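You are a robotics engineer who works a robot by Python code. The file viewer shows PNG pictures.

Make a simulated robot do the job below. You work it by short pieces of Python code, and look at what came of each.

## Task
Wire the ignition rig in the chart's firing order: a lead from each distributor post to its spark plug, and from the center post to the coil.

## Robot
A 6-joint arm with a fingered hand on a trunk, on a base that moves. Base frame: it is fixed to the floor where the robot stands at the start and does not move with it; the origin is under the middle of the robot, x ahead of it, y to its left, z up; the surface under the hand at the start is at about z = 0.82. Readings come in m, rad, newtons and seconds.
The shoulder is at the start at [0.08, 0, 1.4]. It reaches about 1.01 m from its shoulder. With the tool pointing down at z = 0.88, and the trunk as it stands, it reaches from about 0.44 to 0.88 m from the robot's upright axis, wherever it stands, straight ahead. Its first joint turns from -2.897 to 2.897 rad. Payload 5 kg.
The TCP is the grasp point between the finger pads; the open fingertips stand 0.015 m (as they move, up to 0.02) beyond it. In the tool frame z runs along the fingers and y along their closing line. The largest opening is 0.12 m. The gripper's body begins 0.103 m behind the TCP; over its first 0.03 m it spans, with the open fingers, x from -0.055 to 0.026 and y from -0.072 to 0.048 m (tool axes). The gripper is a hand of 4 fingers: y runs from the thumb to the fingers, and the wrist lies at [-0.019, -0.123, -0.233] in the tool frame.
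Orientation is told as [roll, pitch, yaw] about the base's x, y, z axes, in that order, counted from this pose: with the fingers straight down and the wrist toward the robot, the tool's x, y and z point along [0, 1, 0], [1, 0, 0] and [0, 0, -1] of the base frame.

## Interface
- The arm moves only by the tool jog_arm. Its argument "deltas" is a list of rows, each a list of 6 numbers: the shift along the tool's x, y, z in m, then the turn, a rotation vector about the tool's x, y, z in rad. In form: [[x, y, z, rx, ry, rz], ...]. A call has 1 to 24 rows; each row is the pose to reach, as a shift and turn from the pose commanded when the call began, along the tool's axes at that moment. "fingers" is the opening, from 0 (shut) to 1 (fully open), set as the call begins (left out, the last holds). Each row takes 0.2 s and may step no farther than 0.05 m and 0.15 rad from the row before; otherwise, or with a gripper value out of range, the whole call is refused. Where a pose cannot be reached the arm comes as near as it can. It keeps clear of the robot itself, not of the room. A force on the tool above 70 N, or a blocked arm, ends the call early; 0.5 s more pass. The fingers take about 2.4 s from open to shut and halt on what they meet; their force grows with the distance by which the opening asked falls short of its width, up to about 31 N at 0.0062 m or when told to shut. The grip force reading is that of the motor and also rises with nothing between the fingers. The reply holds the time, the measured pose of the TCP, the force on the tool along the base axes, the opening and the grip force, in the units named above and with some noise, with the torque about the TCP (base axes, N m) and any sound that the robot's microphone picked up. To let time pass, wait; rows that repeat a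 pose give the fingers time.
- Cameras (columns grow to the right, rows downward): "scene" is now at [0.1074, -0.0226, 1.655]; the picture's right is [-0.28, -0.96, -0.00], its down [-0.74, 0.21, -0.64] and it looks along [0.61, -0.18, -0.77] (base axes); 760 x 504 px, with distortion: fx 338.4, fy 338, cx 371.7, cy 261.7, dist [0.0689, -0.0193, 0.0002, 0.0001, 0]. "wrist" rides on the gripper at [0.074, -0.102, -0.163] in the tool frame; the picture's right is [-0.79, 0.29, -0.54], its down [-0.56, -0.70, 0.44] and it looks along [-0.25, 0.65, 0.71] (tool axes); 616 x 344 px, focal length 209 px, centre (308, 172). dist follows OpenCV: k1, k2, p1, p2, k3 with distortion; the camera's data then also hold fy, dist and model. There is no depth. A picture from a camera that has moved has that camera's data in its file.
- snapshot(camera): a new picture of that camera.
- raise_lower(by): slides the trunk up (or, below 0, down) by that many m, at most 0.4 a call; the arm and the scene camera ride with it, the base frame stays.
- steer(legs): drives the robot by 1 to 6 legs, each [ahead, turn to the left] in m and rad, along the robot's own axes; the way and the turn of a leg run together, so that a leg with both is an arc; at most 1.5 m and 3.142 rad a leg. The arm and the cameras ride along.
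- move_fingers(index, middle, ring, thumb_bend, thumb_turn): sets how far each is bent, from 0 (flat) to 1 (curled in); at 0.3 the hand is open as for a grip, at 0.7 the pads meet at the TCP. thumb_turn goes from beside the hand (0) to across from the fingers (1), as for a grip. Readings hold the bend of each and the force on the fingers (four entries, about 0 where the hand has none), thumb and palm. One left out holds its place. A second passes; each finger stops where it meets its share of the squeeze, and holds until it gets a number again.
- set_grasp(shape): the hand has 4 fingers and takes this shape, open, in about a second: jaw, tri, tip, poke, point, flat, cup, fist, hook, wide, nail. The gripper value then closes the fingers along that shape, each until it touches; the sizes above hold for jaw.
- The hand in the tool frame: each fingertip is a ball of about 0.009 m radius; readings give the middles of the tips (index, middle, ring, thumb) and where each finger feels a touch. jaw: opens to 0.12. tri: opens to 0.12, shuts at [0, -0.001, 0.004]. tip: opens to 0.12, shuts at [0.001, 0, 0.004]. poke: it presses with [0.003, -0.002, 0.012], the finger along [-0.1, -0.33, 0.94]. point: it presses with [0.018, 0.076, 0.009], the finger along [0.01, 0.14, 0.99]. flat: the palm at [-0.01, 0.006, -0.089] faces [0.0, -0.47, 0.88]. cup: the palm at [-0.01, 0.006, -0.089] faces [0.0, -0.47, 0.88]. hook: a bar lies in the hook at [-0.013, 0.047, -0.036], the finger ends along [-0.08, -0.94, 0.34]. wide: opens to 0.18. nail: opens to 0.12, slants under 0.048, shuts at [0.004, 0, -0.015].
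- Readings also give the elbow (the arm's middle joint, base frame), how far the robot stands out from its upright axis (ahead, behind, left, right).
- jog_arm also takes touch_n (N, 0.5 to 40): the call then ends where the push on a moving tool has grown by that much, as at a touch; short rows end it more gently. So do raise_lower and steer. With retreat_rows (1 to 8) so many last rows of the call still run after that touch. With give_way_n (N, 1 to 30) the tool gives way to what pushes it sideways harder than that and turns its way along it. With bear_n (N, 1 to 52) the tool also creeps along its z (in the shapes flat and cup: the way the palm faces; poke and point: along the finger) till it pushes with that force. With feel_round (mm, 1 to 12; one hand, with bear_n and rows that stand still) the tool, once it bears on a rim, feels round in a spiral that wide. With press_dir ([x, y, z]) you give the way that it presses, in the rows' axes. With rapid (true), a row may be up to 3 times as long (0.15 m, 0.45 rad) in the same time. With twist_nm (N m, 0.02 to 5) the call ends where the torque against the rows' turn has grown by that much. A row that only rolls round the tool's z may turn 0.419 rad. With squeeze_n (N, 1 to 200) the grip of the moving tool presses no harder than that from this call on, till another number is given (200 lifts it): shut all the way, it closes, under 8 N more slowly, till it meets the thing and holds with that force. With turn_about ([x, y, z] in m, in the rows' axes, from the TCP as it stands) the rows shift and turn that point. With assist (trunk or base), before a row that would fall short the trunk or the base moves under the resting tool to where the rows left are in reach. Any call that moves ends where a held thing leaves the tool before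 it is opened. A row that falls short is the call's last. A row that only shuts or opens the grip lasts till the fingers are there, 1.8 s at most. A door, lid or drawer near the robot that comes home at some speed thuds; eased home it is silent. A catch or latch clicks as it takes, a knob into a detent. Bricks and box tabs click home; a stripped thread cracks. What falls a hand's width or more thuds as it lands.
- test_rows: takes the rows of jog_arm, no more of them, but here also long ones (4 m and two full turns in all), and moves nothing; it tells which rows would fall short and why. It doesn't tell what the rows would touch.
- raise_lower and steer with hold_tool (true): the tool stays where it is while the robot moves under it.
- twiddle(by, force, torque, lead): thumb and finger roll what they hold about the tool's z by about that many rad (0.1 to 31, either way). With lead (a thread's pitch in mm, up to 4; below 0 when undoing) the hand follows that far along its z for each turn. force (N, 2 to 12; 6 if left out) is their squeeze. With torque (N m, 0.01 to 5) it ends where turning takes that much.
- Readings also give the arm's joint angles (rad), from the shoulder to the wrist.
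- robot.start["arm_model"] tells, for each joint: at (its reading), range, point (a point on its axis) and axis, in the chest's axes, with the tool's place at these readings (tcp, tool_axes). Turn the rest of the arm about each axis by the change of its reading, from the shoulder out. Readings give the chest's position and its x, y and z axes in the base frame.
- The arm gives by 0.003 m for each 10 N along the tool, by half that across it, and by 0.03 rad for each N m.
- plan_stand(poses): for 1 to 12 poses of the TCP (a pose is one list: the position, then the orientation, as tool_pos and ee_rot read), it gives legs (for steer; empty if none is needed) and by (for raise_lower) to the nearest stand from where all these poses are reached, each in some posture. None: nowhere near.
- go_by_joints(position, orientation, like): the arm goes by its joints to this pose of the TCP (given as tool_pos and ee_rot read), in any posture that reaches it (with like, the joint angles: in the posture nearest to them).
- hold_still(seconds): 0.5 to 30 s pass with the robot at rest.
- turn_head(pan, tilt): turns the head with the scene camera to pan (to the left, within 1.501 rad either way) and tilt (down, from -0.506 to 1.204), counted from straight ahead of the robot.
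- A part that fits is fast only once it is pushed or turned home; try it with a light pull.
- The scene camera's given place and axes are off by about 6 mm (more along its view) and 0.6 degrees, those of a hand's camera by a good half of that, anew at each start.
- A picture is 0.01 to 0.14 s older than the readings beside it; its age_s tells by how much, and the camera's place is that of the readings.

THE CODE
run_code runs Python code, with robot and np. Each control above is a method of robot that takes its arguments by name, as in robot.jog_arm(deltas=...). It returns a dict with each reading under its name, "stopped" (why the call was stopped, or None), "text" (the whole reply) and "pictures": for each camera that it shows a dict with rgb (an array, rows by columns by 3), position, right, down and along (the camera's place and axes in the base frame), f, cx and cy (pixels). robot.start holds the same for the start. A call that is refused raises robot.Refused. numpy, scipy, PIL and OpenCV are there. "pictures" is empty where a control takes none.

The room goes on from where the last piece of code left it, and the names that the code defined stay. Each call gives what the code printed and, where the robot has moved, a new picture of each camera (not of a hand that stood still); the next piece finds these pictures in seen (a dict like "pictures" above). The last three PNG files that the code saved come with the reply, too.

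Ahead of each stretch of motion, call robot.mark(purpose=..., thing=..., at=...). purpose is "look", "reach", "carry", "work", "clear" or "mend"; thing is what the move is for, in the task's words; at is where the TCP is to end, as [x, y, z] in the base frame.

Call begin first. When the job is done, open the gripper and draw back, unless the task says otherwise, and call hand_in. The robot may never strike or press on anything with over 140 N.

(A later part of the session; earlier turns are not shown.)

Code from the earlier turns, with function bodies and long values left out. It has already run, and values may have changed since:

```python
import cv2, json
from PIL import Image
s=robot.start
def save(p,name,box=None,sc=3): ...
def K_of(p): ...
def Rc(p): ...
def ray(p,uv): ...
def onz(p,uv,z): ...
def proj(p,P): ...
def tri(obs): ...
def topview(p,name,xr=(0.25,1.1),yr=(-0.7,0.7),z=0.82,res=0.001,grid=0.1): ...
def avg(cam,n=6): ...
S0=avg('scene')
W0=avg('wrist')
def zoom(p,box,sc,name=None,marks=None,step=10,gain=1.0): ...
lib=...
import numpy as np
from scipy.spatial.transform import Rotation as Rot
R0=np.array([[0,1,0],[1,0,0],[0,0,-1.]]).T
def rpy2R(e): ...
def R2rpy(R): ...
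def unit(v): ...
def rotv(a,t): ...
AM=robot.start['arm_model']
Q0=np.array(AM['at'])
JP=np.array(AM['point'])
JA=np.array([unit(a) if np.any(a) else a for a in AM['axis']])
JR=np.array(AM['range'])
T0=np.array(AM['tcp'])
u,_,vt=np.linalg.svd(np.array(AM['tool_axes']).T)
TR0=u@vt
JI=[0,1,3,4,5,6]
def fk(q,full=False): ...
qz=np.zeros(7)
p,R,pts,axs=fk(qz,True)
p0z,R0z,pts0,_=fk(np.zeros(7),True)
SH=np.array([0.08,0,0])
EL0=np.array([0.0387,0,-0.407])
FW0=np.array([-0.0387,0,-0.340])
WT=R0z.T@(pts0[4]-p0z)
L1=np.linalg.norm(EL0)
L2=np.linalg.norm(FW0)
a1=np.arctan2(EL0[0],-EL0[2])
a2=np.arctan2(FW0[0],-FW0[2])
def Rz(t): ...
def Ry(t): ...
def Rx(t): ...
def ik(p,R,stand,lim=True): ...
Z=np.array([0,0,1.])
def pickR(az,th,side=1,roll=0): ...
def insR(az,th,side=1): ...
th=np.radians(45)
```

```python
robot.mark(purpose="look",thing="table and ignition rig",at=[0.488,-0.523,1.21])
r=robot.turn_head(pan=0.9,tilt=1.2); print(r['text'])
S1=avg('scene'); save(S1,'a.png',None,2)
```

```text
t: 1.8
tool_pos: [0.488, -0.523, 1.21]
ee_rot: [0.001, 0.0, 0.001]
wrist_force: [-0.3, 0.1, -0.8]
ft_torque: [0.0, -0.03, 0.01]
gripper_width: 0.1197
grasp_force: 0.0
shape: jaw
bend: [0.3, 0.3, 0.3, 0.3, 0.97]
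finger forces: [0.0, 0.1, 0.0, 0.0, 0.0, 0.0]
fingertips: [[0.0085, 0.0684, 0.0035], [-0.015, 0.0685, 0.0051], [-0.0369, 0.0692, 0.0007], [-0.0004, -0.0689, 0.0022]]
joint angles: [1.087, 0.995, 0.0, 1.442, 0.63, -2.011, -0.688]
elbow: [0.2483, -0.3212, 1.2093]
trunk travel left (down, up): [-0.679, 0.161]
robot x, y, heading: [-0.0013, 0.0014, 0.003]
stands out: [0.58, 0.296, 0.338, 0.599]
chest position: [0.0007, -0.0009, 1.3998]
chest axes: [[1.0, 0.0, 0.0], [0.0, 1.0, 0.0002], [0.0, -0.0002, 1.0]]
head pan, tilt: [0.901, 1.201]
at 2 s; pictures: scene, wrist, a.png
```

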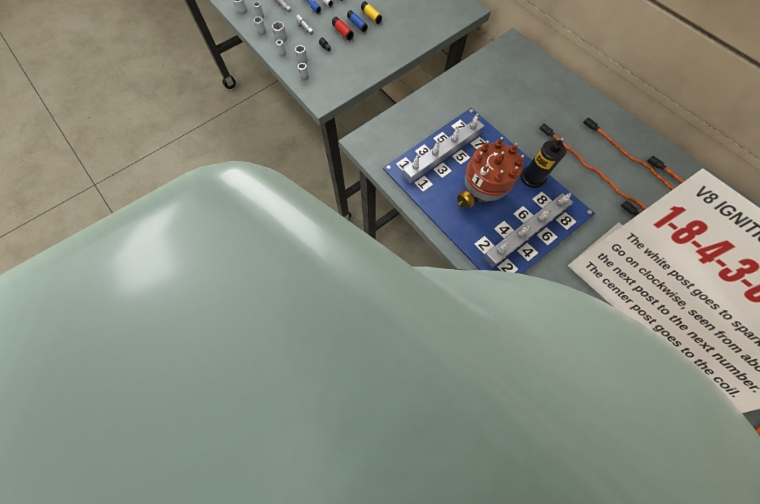

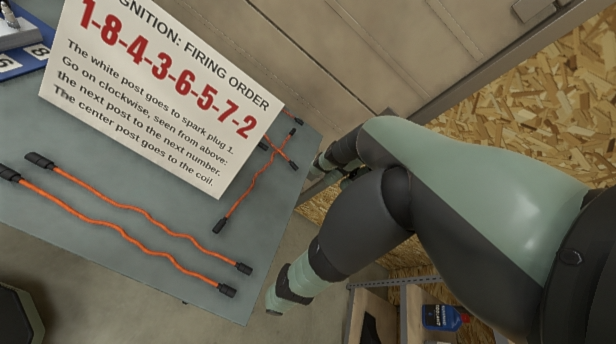

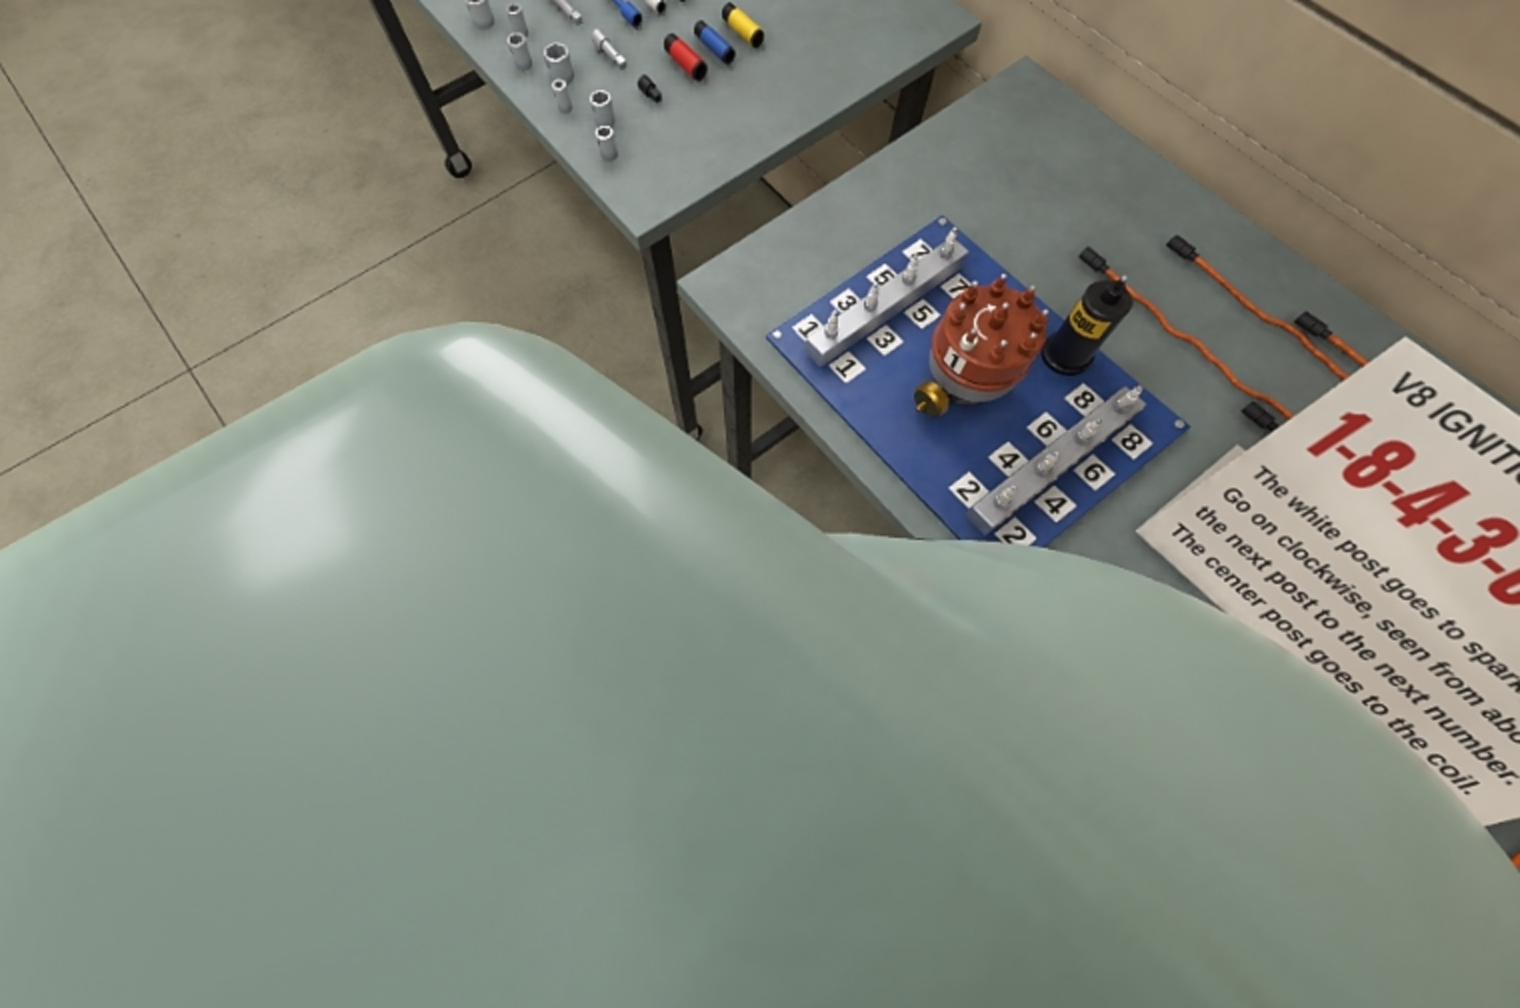

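```python
last=r
def pose(r=None):
    r=r or last
    return np.array(r['tool_pos'],float),rpy2R(r['ee_rot'])
def stand(r=None):
    r=r or last
    c=r['chest position'];a=r['chest axes'][0]
    return (c[0],c[1],np.arctan2(a[1],a[0]),c[2])
def rel(p,R,base=None):
    p0,R0_=base or pose()
    return list(map(float,np.r_[R0_.T@(np.array(p)-p0),Rot.from_matrix(R0_.T@R).as_rotvec()]))
print(stand())
Rp=pickR(-np.pi/2,np.radians(45))
for x in(0.45,0.4,0.35,0.3,0.25):
    t=robot.test_rows(deltas=[rel([0.5,-0.4,0.95],Rp),rel([0.55,0,0.83],R0),rel([x,0,0.83],R0)])
    print(x,t['text'])
print(t.keys())
```

```text
(0.0007, -0.0009, np.float64(0.0), 1.3998)
0.45 would fall short: row 3 (row 3: the arm would meet the robot's body; short by 0.008 m and 0.0 rad; the last pose is in reach with the trunk moved by -0.05 m; with assist the robot looks for a place from which the rows are in reach)
fingertips at the last pose, as now bent (base frame): [[0.519, 0.008, 0.826], [0.52, -0.014, 0.825], [0.52, -0.036, 0.83], [0.382, 0.0, 0.828]]
0.4 would fall short: row 3 (row 3: the arm would meet the robot's body; short by 0.058 m and 0.0 rad; no clear posture reaches the last pose from here; it does with the base -0.1 m ahead and 0.0 to the left; it does with the tool turned by [0.0, 0.262, 0.0] rad about the base axes; with assist the robot looks for a place from which the rows are in reach)
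fingertips at the last pose, as now bent (base frame): [[0.469, 0.008, 0.826], [0.47, -0.014, 0.825], [0.47, -0.036, 0.83], [0.332, 0.0, 0.828]]
0.35 would fall short: row 3 (row 3: the arm would meet the robot's body; short by 0.107 m and 0.0 rad; no clear posture reaches the last pose from here; it does with the base -0.1 m ahead and 0.0 to the left and the trunk moved by -0.15; it does with the tool turned by [0.0, 0.524, 0.0] rad about the base axes; with assist the robot looks for a place from which the rows are in reach)
fingertips at the last pose, as now bent (base frame): [[0.419, 0.008, 0.826], [0.42, -0.014, 0.825], [0.42, -0.036, 0.83], [0.282, 0.0, 0.828]]
0.3 would fall short: row 3 (row 3: the arm would meet the robot's body; short by 0.157 m and 0.0 rad; no clear posture reaches the last pose from here; it does with the base 0.1 m ahead and 0.0 to the left; it does with the tool turned by [0.0, -0.262, 0.0] rad about the base axes; with assist the robot looks for a place from which the rows are in reach)
fingertips at the last pose, as now bent (base frame): [[0.369, 0.008, 0.826], [0.37, -0.014, 0.825], [0.37, -0.036, 0.83], [0.232, 0.0, 0.828]]
0.25 would fall short: row 3 (row 3: the arm would meet the robot's body; short by 0.207 m and 0.0 rad; no clear posture reaches the last pose from here; it does with the base 0.1 m ahead and 0.0 to the left and the trunk moved by 0.15; it does with the tool turned by [0.262, 0.0, 0.0] rad about the base axes; with assist the robot looks for a place from which the rows are in reach)
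fingertips at the last pose, as now bent (base frame): [[0.319, 0.008, 0.826], [0.32, -0.014, 0.825], [0.32, -0.036, 0.83], [0.182, 0.0, 0.828]]
dict_keys(['stopped', 'text', 'would fall short', 'fingertips at the last pose, as now bent (base frame)', 'pictures'])
at 2 s; pictures: scene, wrist
```

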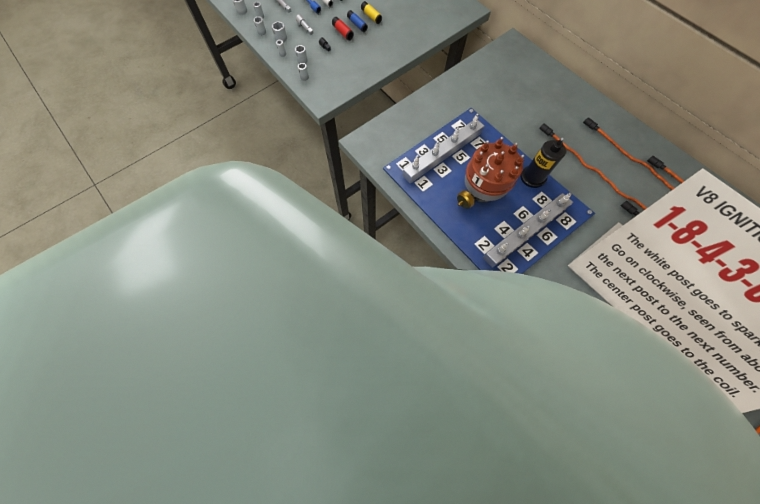

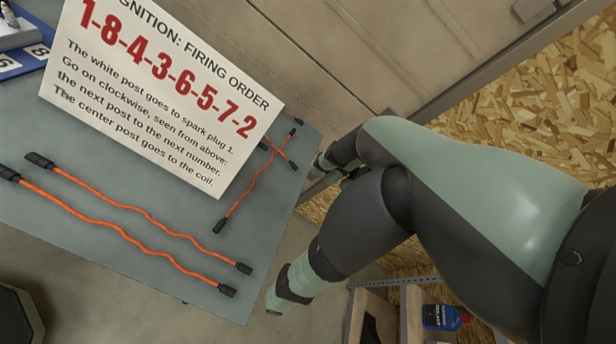

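```python
import re
def probe(az,zw,Rt,r0=0.6,r1=0.15):
    d=np.array([np.cos(az),np.sin(az),0]);S=np.array([0.08,0,0])
    Rr=Rz(az)@Rt
    def tcp(rr): return S+d*rr+[0,0,zw]-Rr@WT
    r0=min(r0,np.sqrt(0.72**2-(1.4-zw)**2))
    t=robot.test_rows(deltas=[rel([0.65,-0.3,1.0],Rz(-0.4)@R0),rel(tcp(r0),Rr),rel(tcp(r1),Rr)])
    m=re.search(r'row 3: ([^;]*); short by ([\d.]+)',t['text'])
    if not m or 'row 2' in t['text']: return t['text'][:150]
    rr=r1+float(m.group(2)); k=ik(tcp(rr),Rr,(0,0,0,1.4),False)[0]
    return m.group(1),round(rr,3),k[2],k[0][[0,1,3]]
Rt=Ry(-0.7)@R0
for az in(0,-0.5,0.5,-1.0):
    for zw in(0.85,0.95,1.05,1.15,1.25):
        print(az,zw,probe(az,zw,Rt,r1=0.12))
```

```text
0 0.85 ("the arm would meet the robot's body", 0.222, array([-0.0055,  0.    ,  1.0002]), array([-0.    , -0.3054,  1.5351]))
0 0.95 ("the arm would meet the robot's body", 0.255, array([-0.0036,  0.    ,  0.9998]), array([-0.    , -0.3006,  1.8387]))
0 1.05 ("the arm would meet the robot's body", 0.253, array([-0.0056,  0.    ,  1.0002]), array([-0.    , -0.3056,  2.1358]))
0 1.15 ("the arm would meet the robot's body", 0.222, array([-0.0057,  0.    ,  1.0002]), array([-0.   , -0.306,  2.443]))
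0 1.25 ('joint 3 at its end (1 is at the shoulder)', 0.256, array([0.1108, 0.    , 0.9923]), array([-0.    , -0.0193,  2.5561]))
-0.5 0.85 would fall short: row 2, 3 (row 2: the arm can't take that pose from this posture; short by 0.024 m and 0.07 rad; the last pose is in reach with the t
-0.5 0.95 ("the arm would meet the robot's body", 0.263, array([0.0135, 0.0363, 0.9982]), array([ 0.5   , -0.2812,  1.8239]))
-0.5 1.05 ("the arm would meet the robot's body", 0.26, array([0.0113, 0.0376, 0.9987]), array([ 0.5   , -0.2876,  2.1221]))
-0.5 1.15 ("the arm would meet the robot's body", 0.228, array([0.0107, 0.0379, 0.9989]), array([ 0.5   , -0.2893,  2.4309]))
-0.5 1.25 ('joint 3 at its end (1 is at the shoulder)', 0.253, array([ 0.1046, -0.0135,  0.9921]), array([ 0.5   , -0.0261,  2.5637]))
0.5 0.85 ("the arm would meet the robot's body", 0.235, array([ 0.0154, -0.0353,  0.9978]), array([-0.5   , -0.2758,  1.5132]))
0.5 0.95 ("the arm would meet the robot's body", 0.264, array([ 0.0144, -0.0359,  0.9981]), array([-0.5   , -0.2788,  1.822 ]))
0.5 1.05 ("the arm would meet the robot's body", 0.26, array([ 0.0113, -0.0376,  0.9987]), array([-0.5   , -0.2876,  2.1221]))
0.5 1.15 ("the arm would meet the robot's body", 0.227, array([ 0.0097, -0.0384,  0.9991]), array([-0.5   , -0.2921,  2.4329]))
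0.5 1.25 ('joint 3 at its end (1 is at the shoulder)', 0.257, array([0.1079, 0.0152, 0.9924]), array([-0.5   , -0.0171,  2.5535]))
-1.0 0.85 ("the arm would meet the robot's body", 0.178, array([0.0129, 0.1045, 1.0105]), array([ 1.    , -0.4035,  1.5995]))
-1.0 0.95 ("the arm would meet the robot's body", 0.211, array([0.0121, 0.1058, 1.011 ]), array([ 1.    , -0.4074,  1.9124]))
-1.0 1.05 ("the arm would meet the robot's body", 0.212, array([0.0108, 0.1077, 1.0117]), array([ 1.    , -0.4134,  2.2096]))
-1.0 1.15 ("the arm would meet the robot's body", 0.185, array([0.0108, 0.1077, 1.0117]), array([ 1.    , -0.4133,  2.5134]))
-1.0 1.25 ('joint 3 at its end (1 is at the shoulder)', 0.255, array([ 0.0962, -0.0252,  0.9923]), array([ 1.    , -0.0216,  2.5586]))
at 2 s; pictures: scene, wrist
```

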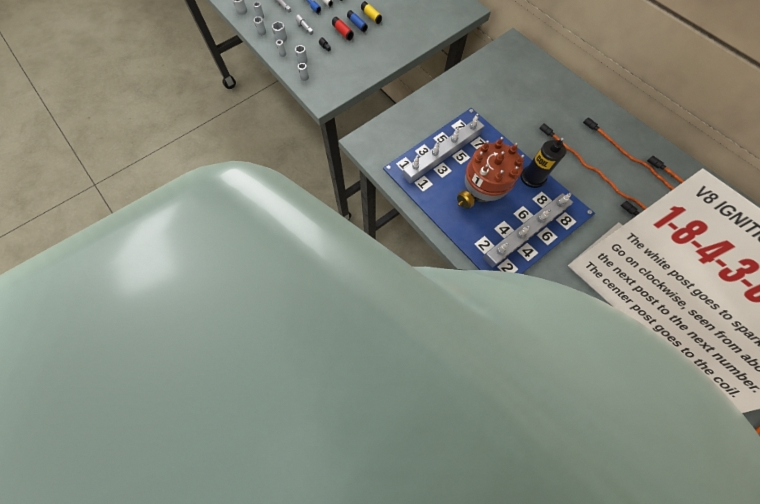

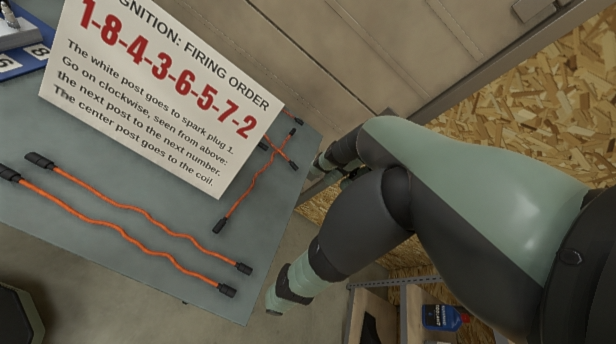

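```python
robot.mark(purpose="reach",thing="lead",at=[0.488,-0.523,1.21])
r=robot.set_grasp(shape='tip'); print(r['text'])
r=robot.turn_head(pan=-0.2,tilt=0.8); last=r
S2=avg('scene');W2=avg('wrist')
zoom(S2,(540,110,740,310),5,'a.png',marks=proj(S2,pose()[0]+np.array(r['fingertips'])@pose()[1].T))
zoom(W2,(230,100,460,344),4.5,'b.png',step=20,marks=proj(W2,pose()[0]+np.array(r['fingertips'])@pose()[1].T))
```

```text
t: 2.7
tool_pos: [0.4879, -0.523, 1.2101]
ee_rot: [0.001, 0.0, 0.001]
wrist_force: [0.8, 0.0, 1.3]
ft_torque: [-0.01, -0.01, -0.05]
gripper_width: 0.1162
grasp_force: 0.0
shape: tip
bend: [0.32, 0.92, 0.92, 0.3, 0.97]
finger forces: [0.0, 0.1, 0.0, 0.1, 0.0, 0.0]
fingertips: [[0.001, 0.0639, 0.0051], [-0.0121, -0.0033, -0.0542], [-0.0333, -0.0092, -0.06], [0.0009, -0.0696, 0.0018]]
joint angles: [1.087, 0.993, 0.0, 1.442, 0.63, -2.011, -0.688]
elbow: [0.2483, -0.3212, 1.2093]
trunk travel left (down, up): [-0.679, 0.161]
robot x, y, heading: [-0.0013, 0.0014, 0.003]
stands out: [0.564, 0.296, 0.338, 0.599]
chest position: [0.0006, -0.0009, 1.3998]
chest axes: [[1.0, 0.0, 0.0], [0.0, 1.0, 0.0002], [0.0, -0.0002, 1.0]]
head pan, tilt: [0.901, 1.201]
at 4 s; pictures: scene, wrist, a.png, b.png
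```

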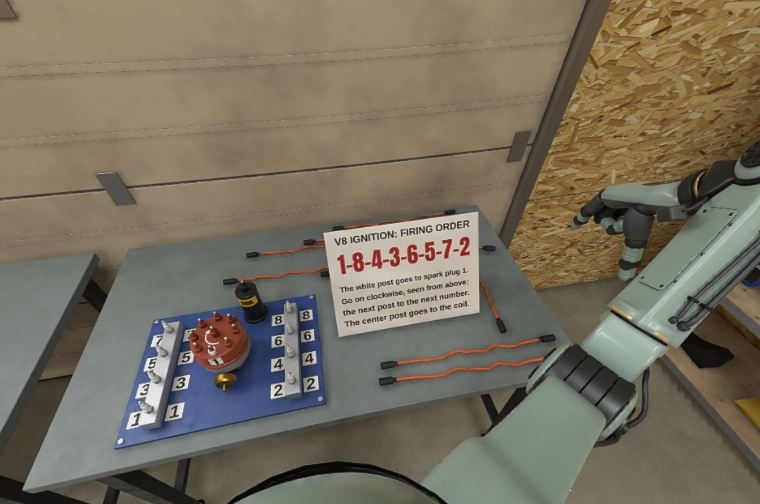

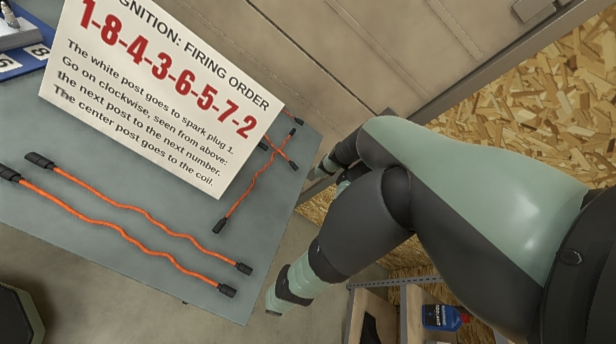

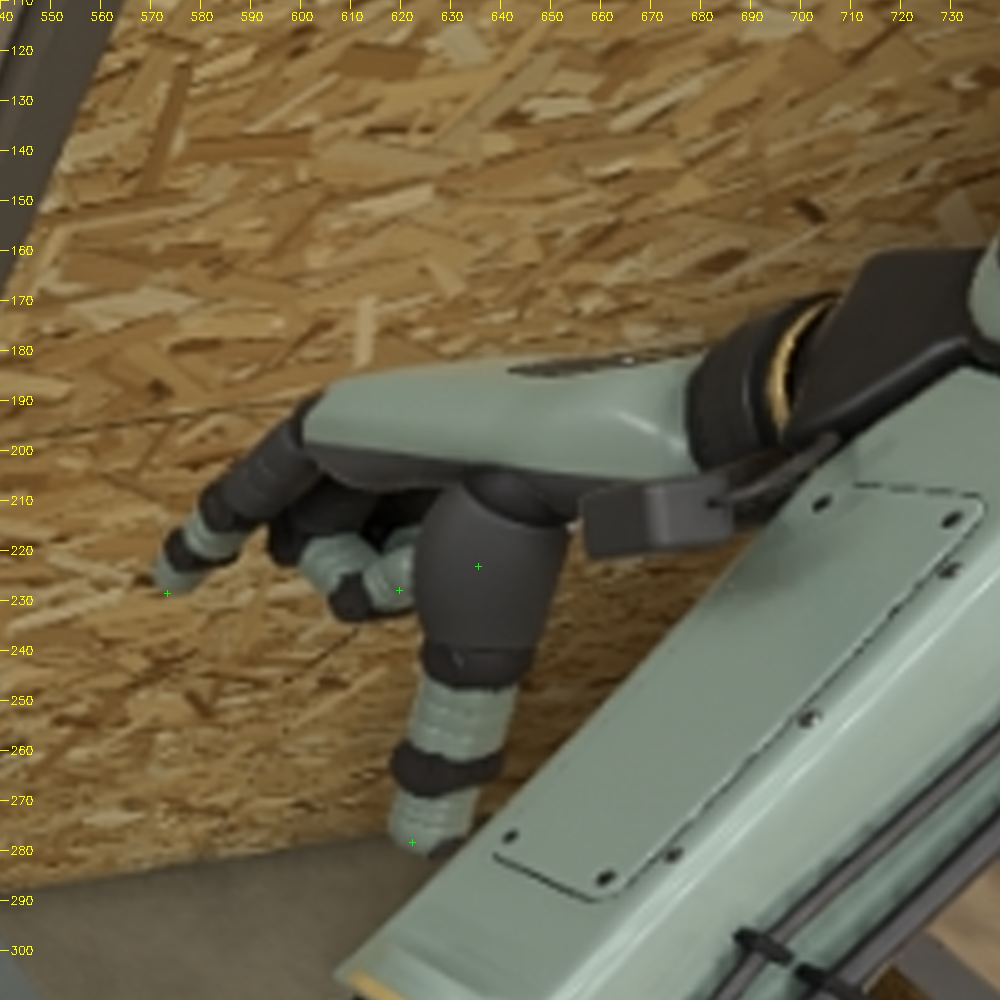

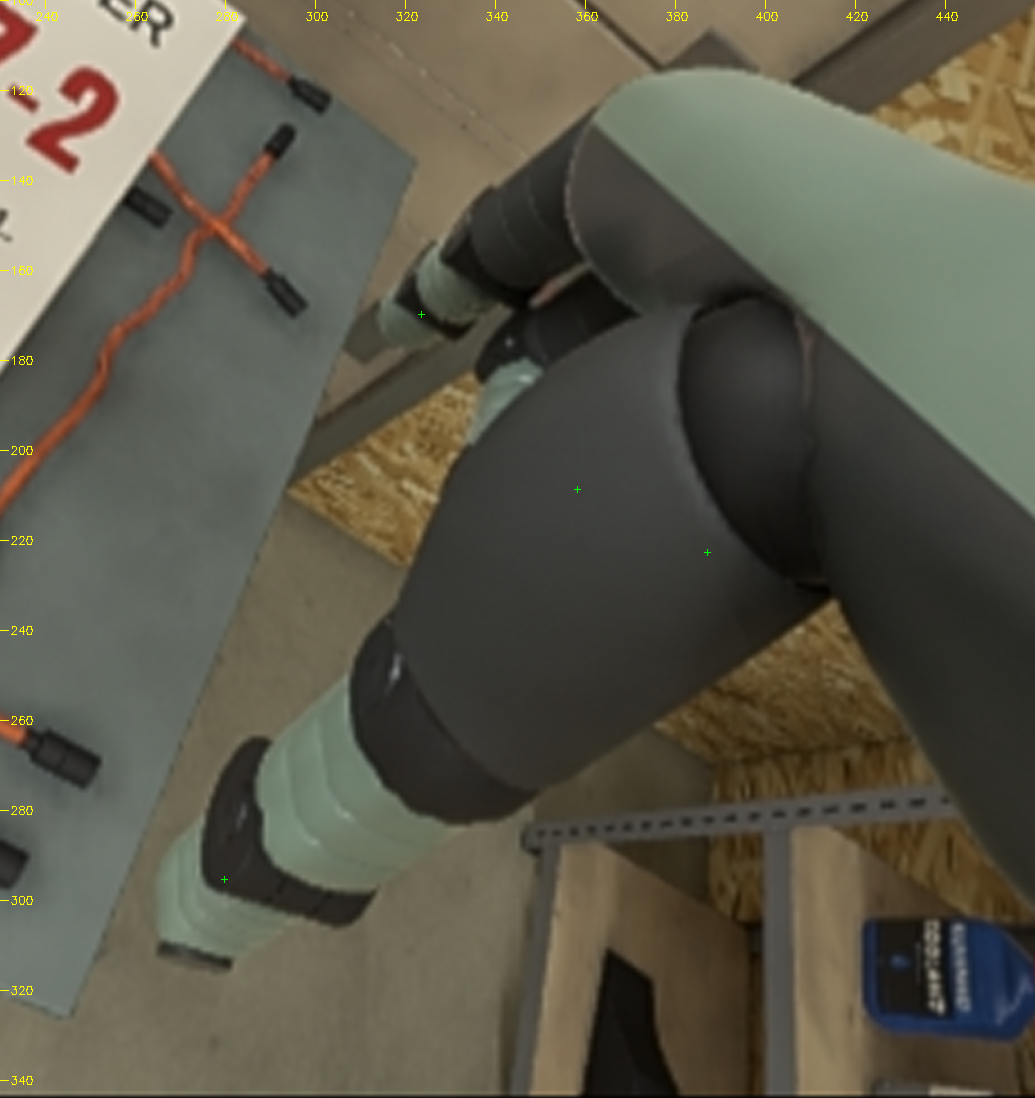

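```python
from scipy.interpolate import CubicSpline, PchipInterpolator
from scipy.spatial.transform import Slerp, RotationSpline
ZT=0.82
cmd=pose()
LOG=[]
def seg(a,b,ra,rb,n):
    return [np.r_[np.array(a)*(1-t)+np.array(b)*t,ra*(1-t)+rb*t] for t in np.linspace(0,1,n)]
def hand_spheres(w=0.02):
    h=w/2+0.009; S=[];N=[]
    def add(n,l): S.extend(l);N.extend([n]*len(l))
    add('itip',[np.r_[0.001,h,0.005,0.009]]);add('ttip',[np.r_[0.001,-h,0.003,0.009]])
    pip=[0.005,0.036+0.3*h,-0.03]
    add('index',seg([0.001,h,0.005],pip,0.009,0.010,6)[1:]+seg(pip,[0.008,0.036,-0.075],0.010,0.012,4))
    tj=[0.002,-0.018-0.6*h,-0.022]
    add('thumb',seg([0.001,-h,0.003],tj,0.009,0.011,4)[1:]+seg(tj,[0.005,-0.035,-0.08],0.011,0.021,6)+[np.r_[0.005,-0.025,-0.11,0.022]])
    for x,dz in((-0.013,0),(-0.035,-0.004)):
        add('curl',seg([x,0.002,-0.038+dz],[x,0.03,-0.036+dz],0.010,0.011,3)+seg([x,0.03,-0.036+dz],[x,0.036,-0.08],0.011,0.012,3))
    for x in(-0.043,-0.018,0.008):
        add('palm',seg([x,0.028,-0.088],[x*0.8-0.003,-0.04,-0.135],0.018,0.022,5))
    add('wrist',seg([-0.019,-0.055,-0.145],WT,0.035,0.052,5))
    add('cam',[np.r_[0.074,-0.102,-0.163,0.02],np.r_[0.078,-0.113,-0.175,0.02],np.r_[0.045,-0.11,-0.19,0.02]])
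    return np.array(S),N
def d_box(P,lo,hi):
    q=np.maximum(np.array(lo)-P,P-np.array(hi)); return np.linalg.norm(np.maximum(q,0),axis=1)+np.minimum(q.max(1),0)
def d_cyl(P,c,r,z0,z1):
    q=np.c_[np.hypot(P[:,0]-c[0],P[:,1]-c[1])-r,np.maximum(z0-P[:,2],P[:,2]-z1)]
    return np.linalg.norm(np.maximum(q,0),axis=1)+np.minimum(q.max(1),0)
def d_poly(P,pl,r):
    pl=np.array(pl);a=pl[:-1];d=pl[1:]-a
    t=np.clip(np.einsum('nmk,mk->nm',P[:,None]-a,d)/np.maximum((d*d).sum(1),1e-12),0,1)
    return np.linalg.norm(P[:,None]-a-t[...,None]*d,axis=2).min(1)-r
CH0=np.array([0.612,-0.232,0.825]);CHU=unit([0.765-0.612,0,1.105-0.825]);CHN=np.cross([0,1,0],CHU)
def d_chart(P):
    Q=np.c_[(P-CH0)@CHN,P[:,1]-CH0[1],(P-CH0)@CHU]
    return d_box(Q,[-0.004,-0.212,0],[0.008,0.212,0.32])
ENV={'table':lambda P:d_box(P,[0.41,-0.65,0.78],[1.14,0.65,ZT]),'chart':d_chart,
 'foot':lambda P:d_box(P,[0.61,-0.445,0.82],[0.78,-0.02,0.835]),
 'door':lambda P:1.17-P[:,0],
 'table2':lambda P:d_box(P,[0.40,0.66,0.7],[1.14,1.8,0.95]),
 'rig':lambda P:d_box(P,[0.46,0.03,0.82],[0.80,0.485,0.99])}
def clear(p,R,st,w=0.02,skip=(),k=None):
    S,N=hand_spheres(w); P=p+S[:,:3]@R.T; rr=S[:,3]
    k=k or ik(p,R,st,False)
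    if k:
        _,_,el,wr=k[0]; sh=Rz(st[2])@SH+[st[0],st[1],st[3]]
        A=np.array(seg(wr,el,0.052,0.062,8)+seg(el,sh,0.062,0.07,7)); P=np.r_[P,A[:,:3]];rr=np.r_[rr,A[:,3]];N=N+['fore']*8+['upper']*7
    out=[]
    for n,f in ENV.items():
        if n in skip: continue
        d=f(P)-rr
        if n in('table','board'): d[:2]+=0.02; d[2]+=0.01; d[11]+=0.01
        i=d.argmin(); out.append((round(float(d[i]),4),n,N[i]))
    return sorted(out)
def track(poses,st,q=None,w=0.02,skip=(),verbose=True):
    q=np.array(last['joint angles']) if q is None else q
    worst={};mm=9;mdq=0;qs=[]
    for i,(p,R) in enumerate(poses):
        k=ik(p,R,st,False)
        if not k:
            if verbose: print('out of reach at',i,p)
            return None
        best=None
        for kk in k:
            qq=kk[0].copy()
            for j in(4,6): qq[j]+=2*np.pi*np.round((q[j]-qq[j])/(2*np.pi))
            d=np.abs(qq-q).max()
            if best is None or d<best[0]: best=(d,qq)
        mdq=max(mdq,best[0]);q=best[1];qs.append(q)
        m=[min(q[j]-JR[j,0],JR[j,1]-q[j]) if j!=2 else 9 for j in range(7)];m[1]=min(m[1],q[1]+0.27)
        if min(m)<mm and (i>1 or len(poses)<4): mm=min(m);mj=(i,int(np.argmin(m)))
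        for d,n,part in clear(p,R,st,w,skip,k):
            if n not in worst or d<worst[n][0]: worst[n]=(d,part,i)
    worst=sorted([(v[0],n,v[1],v[2]) for n,v in worst.items()])
    if verbose: print('rows',len(poses),'joint margin %.2f'%mm,mj,'max dq %.2f'%mdq,'end q',np.round(q,2),'\n clear',worst[:6])
    return dict(margin=mm,dq=mdq,q=q,worst=worst,qs=qs)
def path(wps,v=0.04,wv=0.12,start=None,ease=(1,1),minrows=2):
    wps=[start or cmd]+[(np.array(p,float),R) for p,R in wps]
    P=np.array([w[0] for w in wps]);Rs=Rot.from_matrix([w[1] for w in wps])
    dl=np.maximum(np.linalg.norm(np.diff(P,axis=0),axis=1)/v,(Rs[:-1].inv()*Rs[1:]).magnitude()/wv)+1e-6
    t=np.r_[0,np.cumsum(dl)]
    qu=Rs.as_quat()
    for i in range(1,len(qu)):
        if qu[i]@qu[i-1]<0: qu[i]*=-1
    fp=PchipInterpolator(t,P);fq=PchipInterpolator(t,qu)
    tt=np.linspace(0,t[-1],400);pp=fp(tt);rr=Rot.from_quat(fq(tt))
    ds=np.maximum(np.linalg.norm(np.diff(pp,axis=0),axis=1)/v,(rr[:-1].inv()*rr[1:]).magnitude()/wv)+1e-9
    sN=np.r_[0,np.cumsum(ds)];L=sN[-1]
    n=minrows
    while True:
        wgt=np.ones(n)
        for j,f in enumerate((0.35,0.7)):
            if ease[0] and j<n: wgt[j]=min(wgt[j],f)
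            if ease[1] and j<n: wgt[-1-j]=min(wgt[-1-j],f)
        if wgt.sum()>=L: break
        n+=1
    ts=np.interp(np.cumsum(wgt)/wgt.sum()*L,sN,tt)
    return [(fp(x),Rot.from_quat(fq(x)).as_matrix()) for x in ts]
def brief(r):
    p,R=pose(r)
    print('t',r['t'],'stop',r['stopped'],'pos',p,'err',np.round((p-cmd[0])*1000,1),np.round(Rot.from_matrix(R@cmd[1].T).as_rotvec(),3),'F',r['wrist_force'],'w',r['gripper_width'],'gf',r['grasp_force'])
    ex={k:v for k,v in r.items() if k not in s and k!='pictures'}
    if ex: print('  ',ex)
def run(poses,quiet=False,**kw):
    global cmd,last
    n=len(poses);nc=int(np.ceil(n/24));i=0
    for c in range(nc):
        m=int(np.ceil((n-i)/(nc-c)));ch=poses[i:i+m];i+=m
        r=robot.jog_arm(deltas=[rel(p,R,cmd) for p,R in ch],**kw);last=r
        LOG.append(r['text']);kw.pop('fingers',None)
        if r['stopped']:
            cmd=(pose(r)[0],cmd[1] if np.allclose(ch[-1][1],cmd[1],atol=1e-6) else pose(r)[1]);break
        cmd=ch[-1]
    if not quiet: brief(r)
    return r
rad=np.radians
Rb=pickR(np.pi/2,rad(30),-1)
pB=np.array([0.52,-0.135,0.83])
pl=path([(pB-0.13*Rb[:,2],Rb)])
track(pl,stand(),w=0.1);track([(pB,Rb)],stand())
```

```text
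rows 13 joint margin -0.03 (2, 5) max dq 0.07 end q [ 0.81  0.25  0.    1.79  0.81 -1.77 -0.35] 
 clear [(0.0705, 'chart', 'itip', 12), (0.0993, 'foot', 'itip', 12), (0.1223, 'table', 'index', 12), (0.2176, 'rig', 'itip', 12), (0.582, 'door', 'itip', 12), (0.7293, 'table2', 'upper', 12)]
rows 1 joint margin 0.35 (0, 1) max dq 0.91 end q [ 0.7   0.08  0.    1.67  0.77 -1.5  -0.48] 
 clear [(0.0097, 'table', 'index', 0), (0.0437, 'foot', 'index', 0), (0.0462, 'chart', 'index', 0), (0.1526, 'rig', 'itip', 0), (0.5983, 'door', 'index', 0), (0.6949, 'table2', 'fore', 0)]
at 4 s; pictures: none, as the robot has not moved
```

```python
pl=path([([0.48,-0.42,1.06],pickR(np.pi/2,rad(14),-1)),(pB-0.13*Rb[:,2],Rb)])
track(pl,stand(),w=0.1)
robot.mark(purpose="reach",thing="lead boot",at=list(pB))
r=run(pl,fingers=0.33);print(r['text'])
VIEWS=[]
def look(tag,n=6,scene=False):
    global last
    rs=[robot.snapshot(camera='wrist') for i in range(n)]
    ps=[x['pictures']['wrist'] for x in rs]
    p=dict(ps[-1]); p['rgb']=np.clip(np.mean([q['rgb'].astype(float) for q in ps],0)+.5,0,255).astype(np.uint8)
    for k in('position','right','down','along'): p[k]=np.mean([q[k] for q in ps],0)
    p['tag']=tag;p['rd']={k:v for k,v in rs[-1].items() if k!='pictures'};p['last']={k:v for k,v in last.items() if k!='pictures'}
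    VIEWS.append(p); return p
W3=look('preB');print(W3['rd']);save(W3,'a.png',None,2.5)
```

```text
rows 13 joint margin 0.01 (2, 5) max dq 0.07 end q [ 0.81  0.25  0.    1.79  0.81 -1.77 -0.35] 
 clear [(0.0705, 'chart', 'itip', 12), (0.0993, 'foot', 'itip', 12), (0.1223, 'table', 'index', 12), (0.2176, 'rig', 'itip', 12), (0.582, 'door', 'itip', 12), (0.7293, 'table2', 'upper', 12)]
t 7.5 stop None pos [ 0.5222 -0.1988  0.9435] err [2.2 1.2 0.9] [-0.005  0.001  0.   ] F [-0.1, 0.1, -0.2] w 0.041 gf 0.1
   {"joints allow a turn about the tool's z of": [1.222, -0.873]}
t: 7.5
tool_pos: [0.5222, -0.1988, 0.9435]
ee_rot: [0.519, 0.001, 0.0]
wrist_force: [-0.1, 0.1, -0.2]
ft_torque: [0.0, 0.03, -0.01]
gripper_width: 0.041
grasp_force: 0.1
shape: tip
bend: [0.57, 0.93, 0.95, 0.57, 1.0]
finger forces: [0.1, 0.0, 0.0, 0.0, 0.1, 0.1]
fingertips: [[-0.0003, 0.028, 0.0035], [-0.0119, -0.0041, -0.0563], [-0.0333, -0.0073, -0.0654], [-0.001, -0.0301, 0.0041]]
joint angles: [0.805, 0.253, 0.0, 1.789, 0.808, -1.77, -0.342]
elbow: [0.1789, -0.1013, 1.0182]
joints allow a turn about the tool's z of: [1.222, -0.873]
trunk travel left (down, up): [-0.679, 0.161]
robot x, y, heading: [-0.0013, 0.0014, 0.003]
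stands out: [0.582, 0.296, 0.338, 0.397]
chest position: [0.0006, -0.0006, 1.3998]
chest axes: [[1.0, 0.0, 0.0], [0.0, 1.0, 0.0], [0.0, 0.0, 1.0]]
head pan, tilt: [-0.201, 0.799]
{'stopped': None, 'text': 'taken', 'taken': ''}
at 7 s; pictures: scene, wrist, a.png
```

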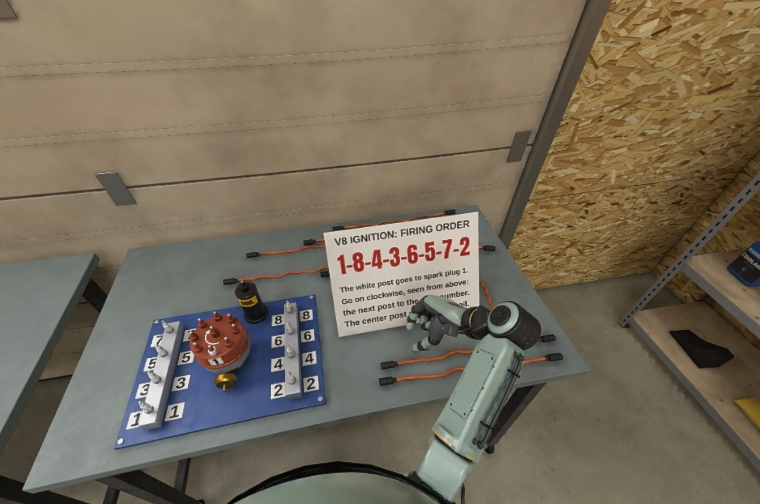

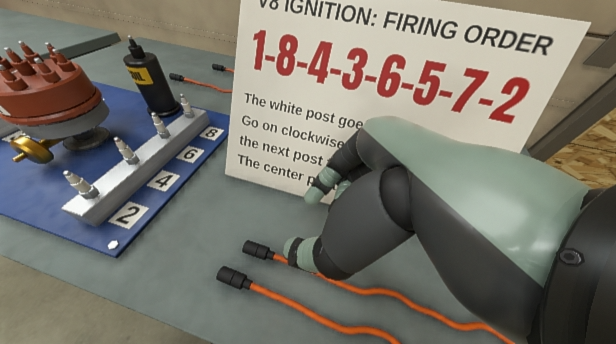

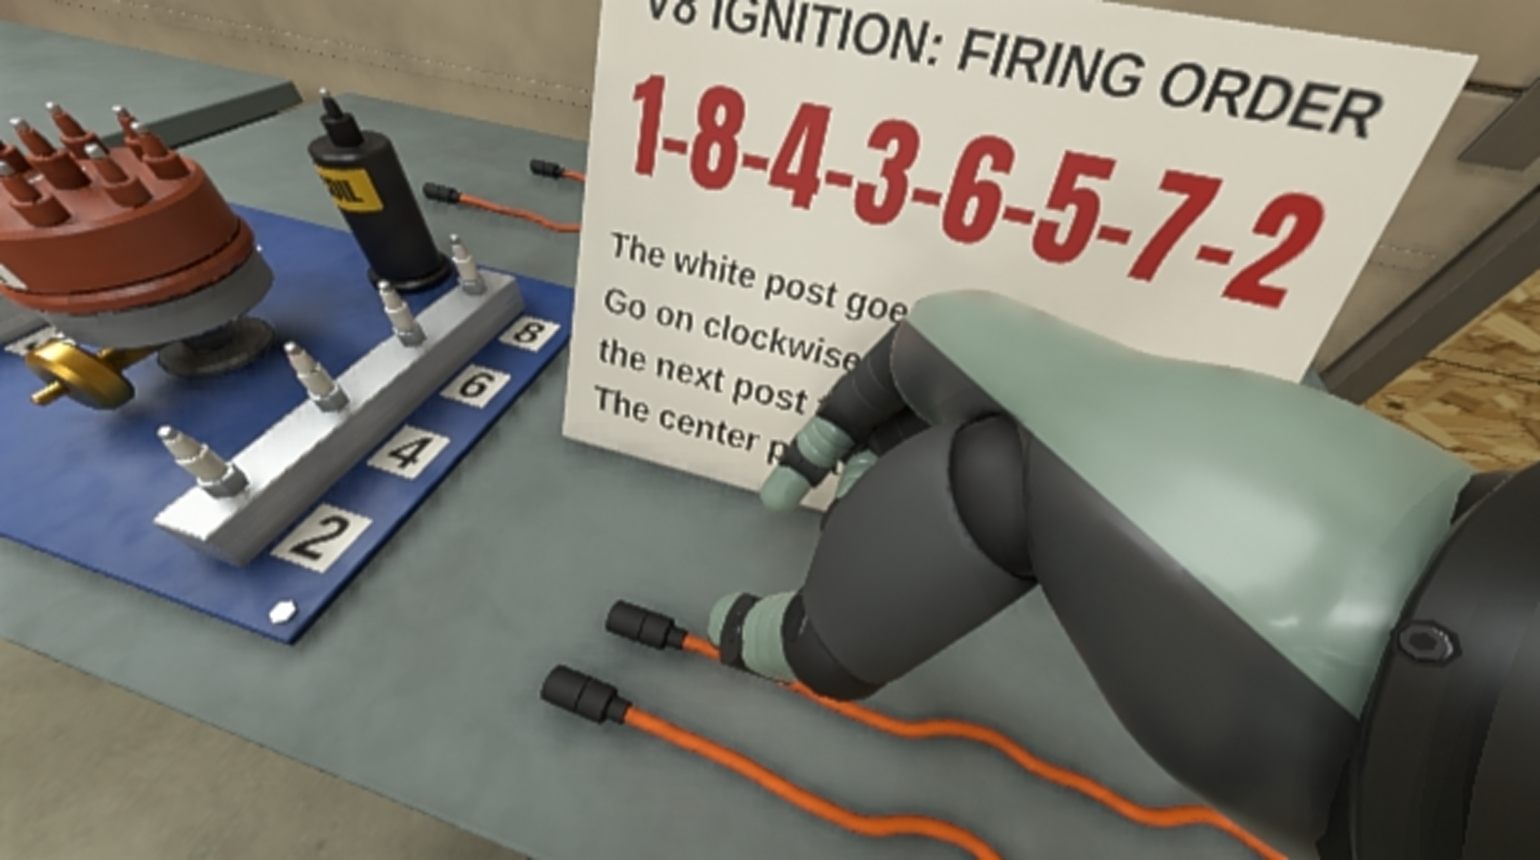

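```python
zoom(W3,(0,20,240,270),5.5,'a.png')
zoom(S0,(95,245,325,440),6.5,'b.png')
zoom(W3,(205,170,335,300),10,'c.png',gain=1.5,marks=proj(W3,pose()[0]+np.array(last['fingertips'])@pose()[1].T))
```

```text
at 7 s; pictures: a.png, b.png, c.png
```

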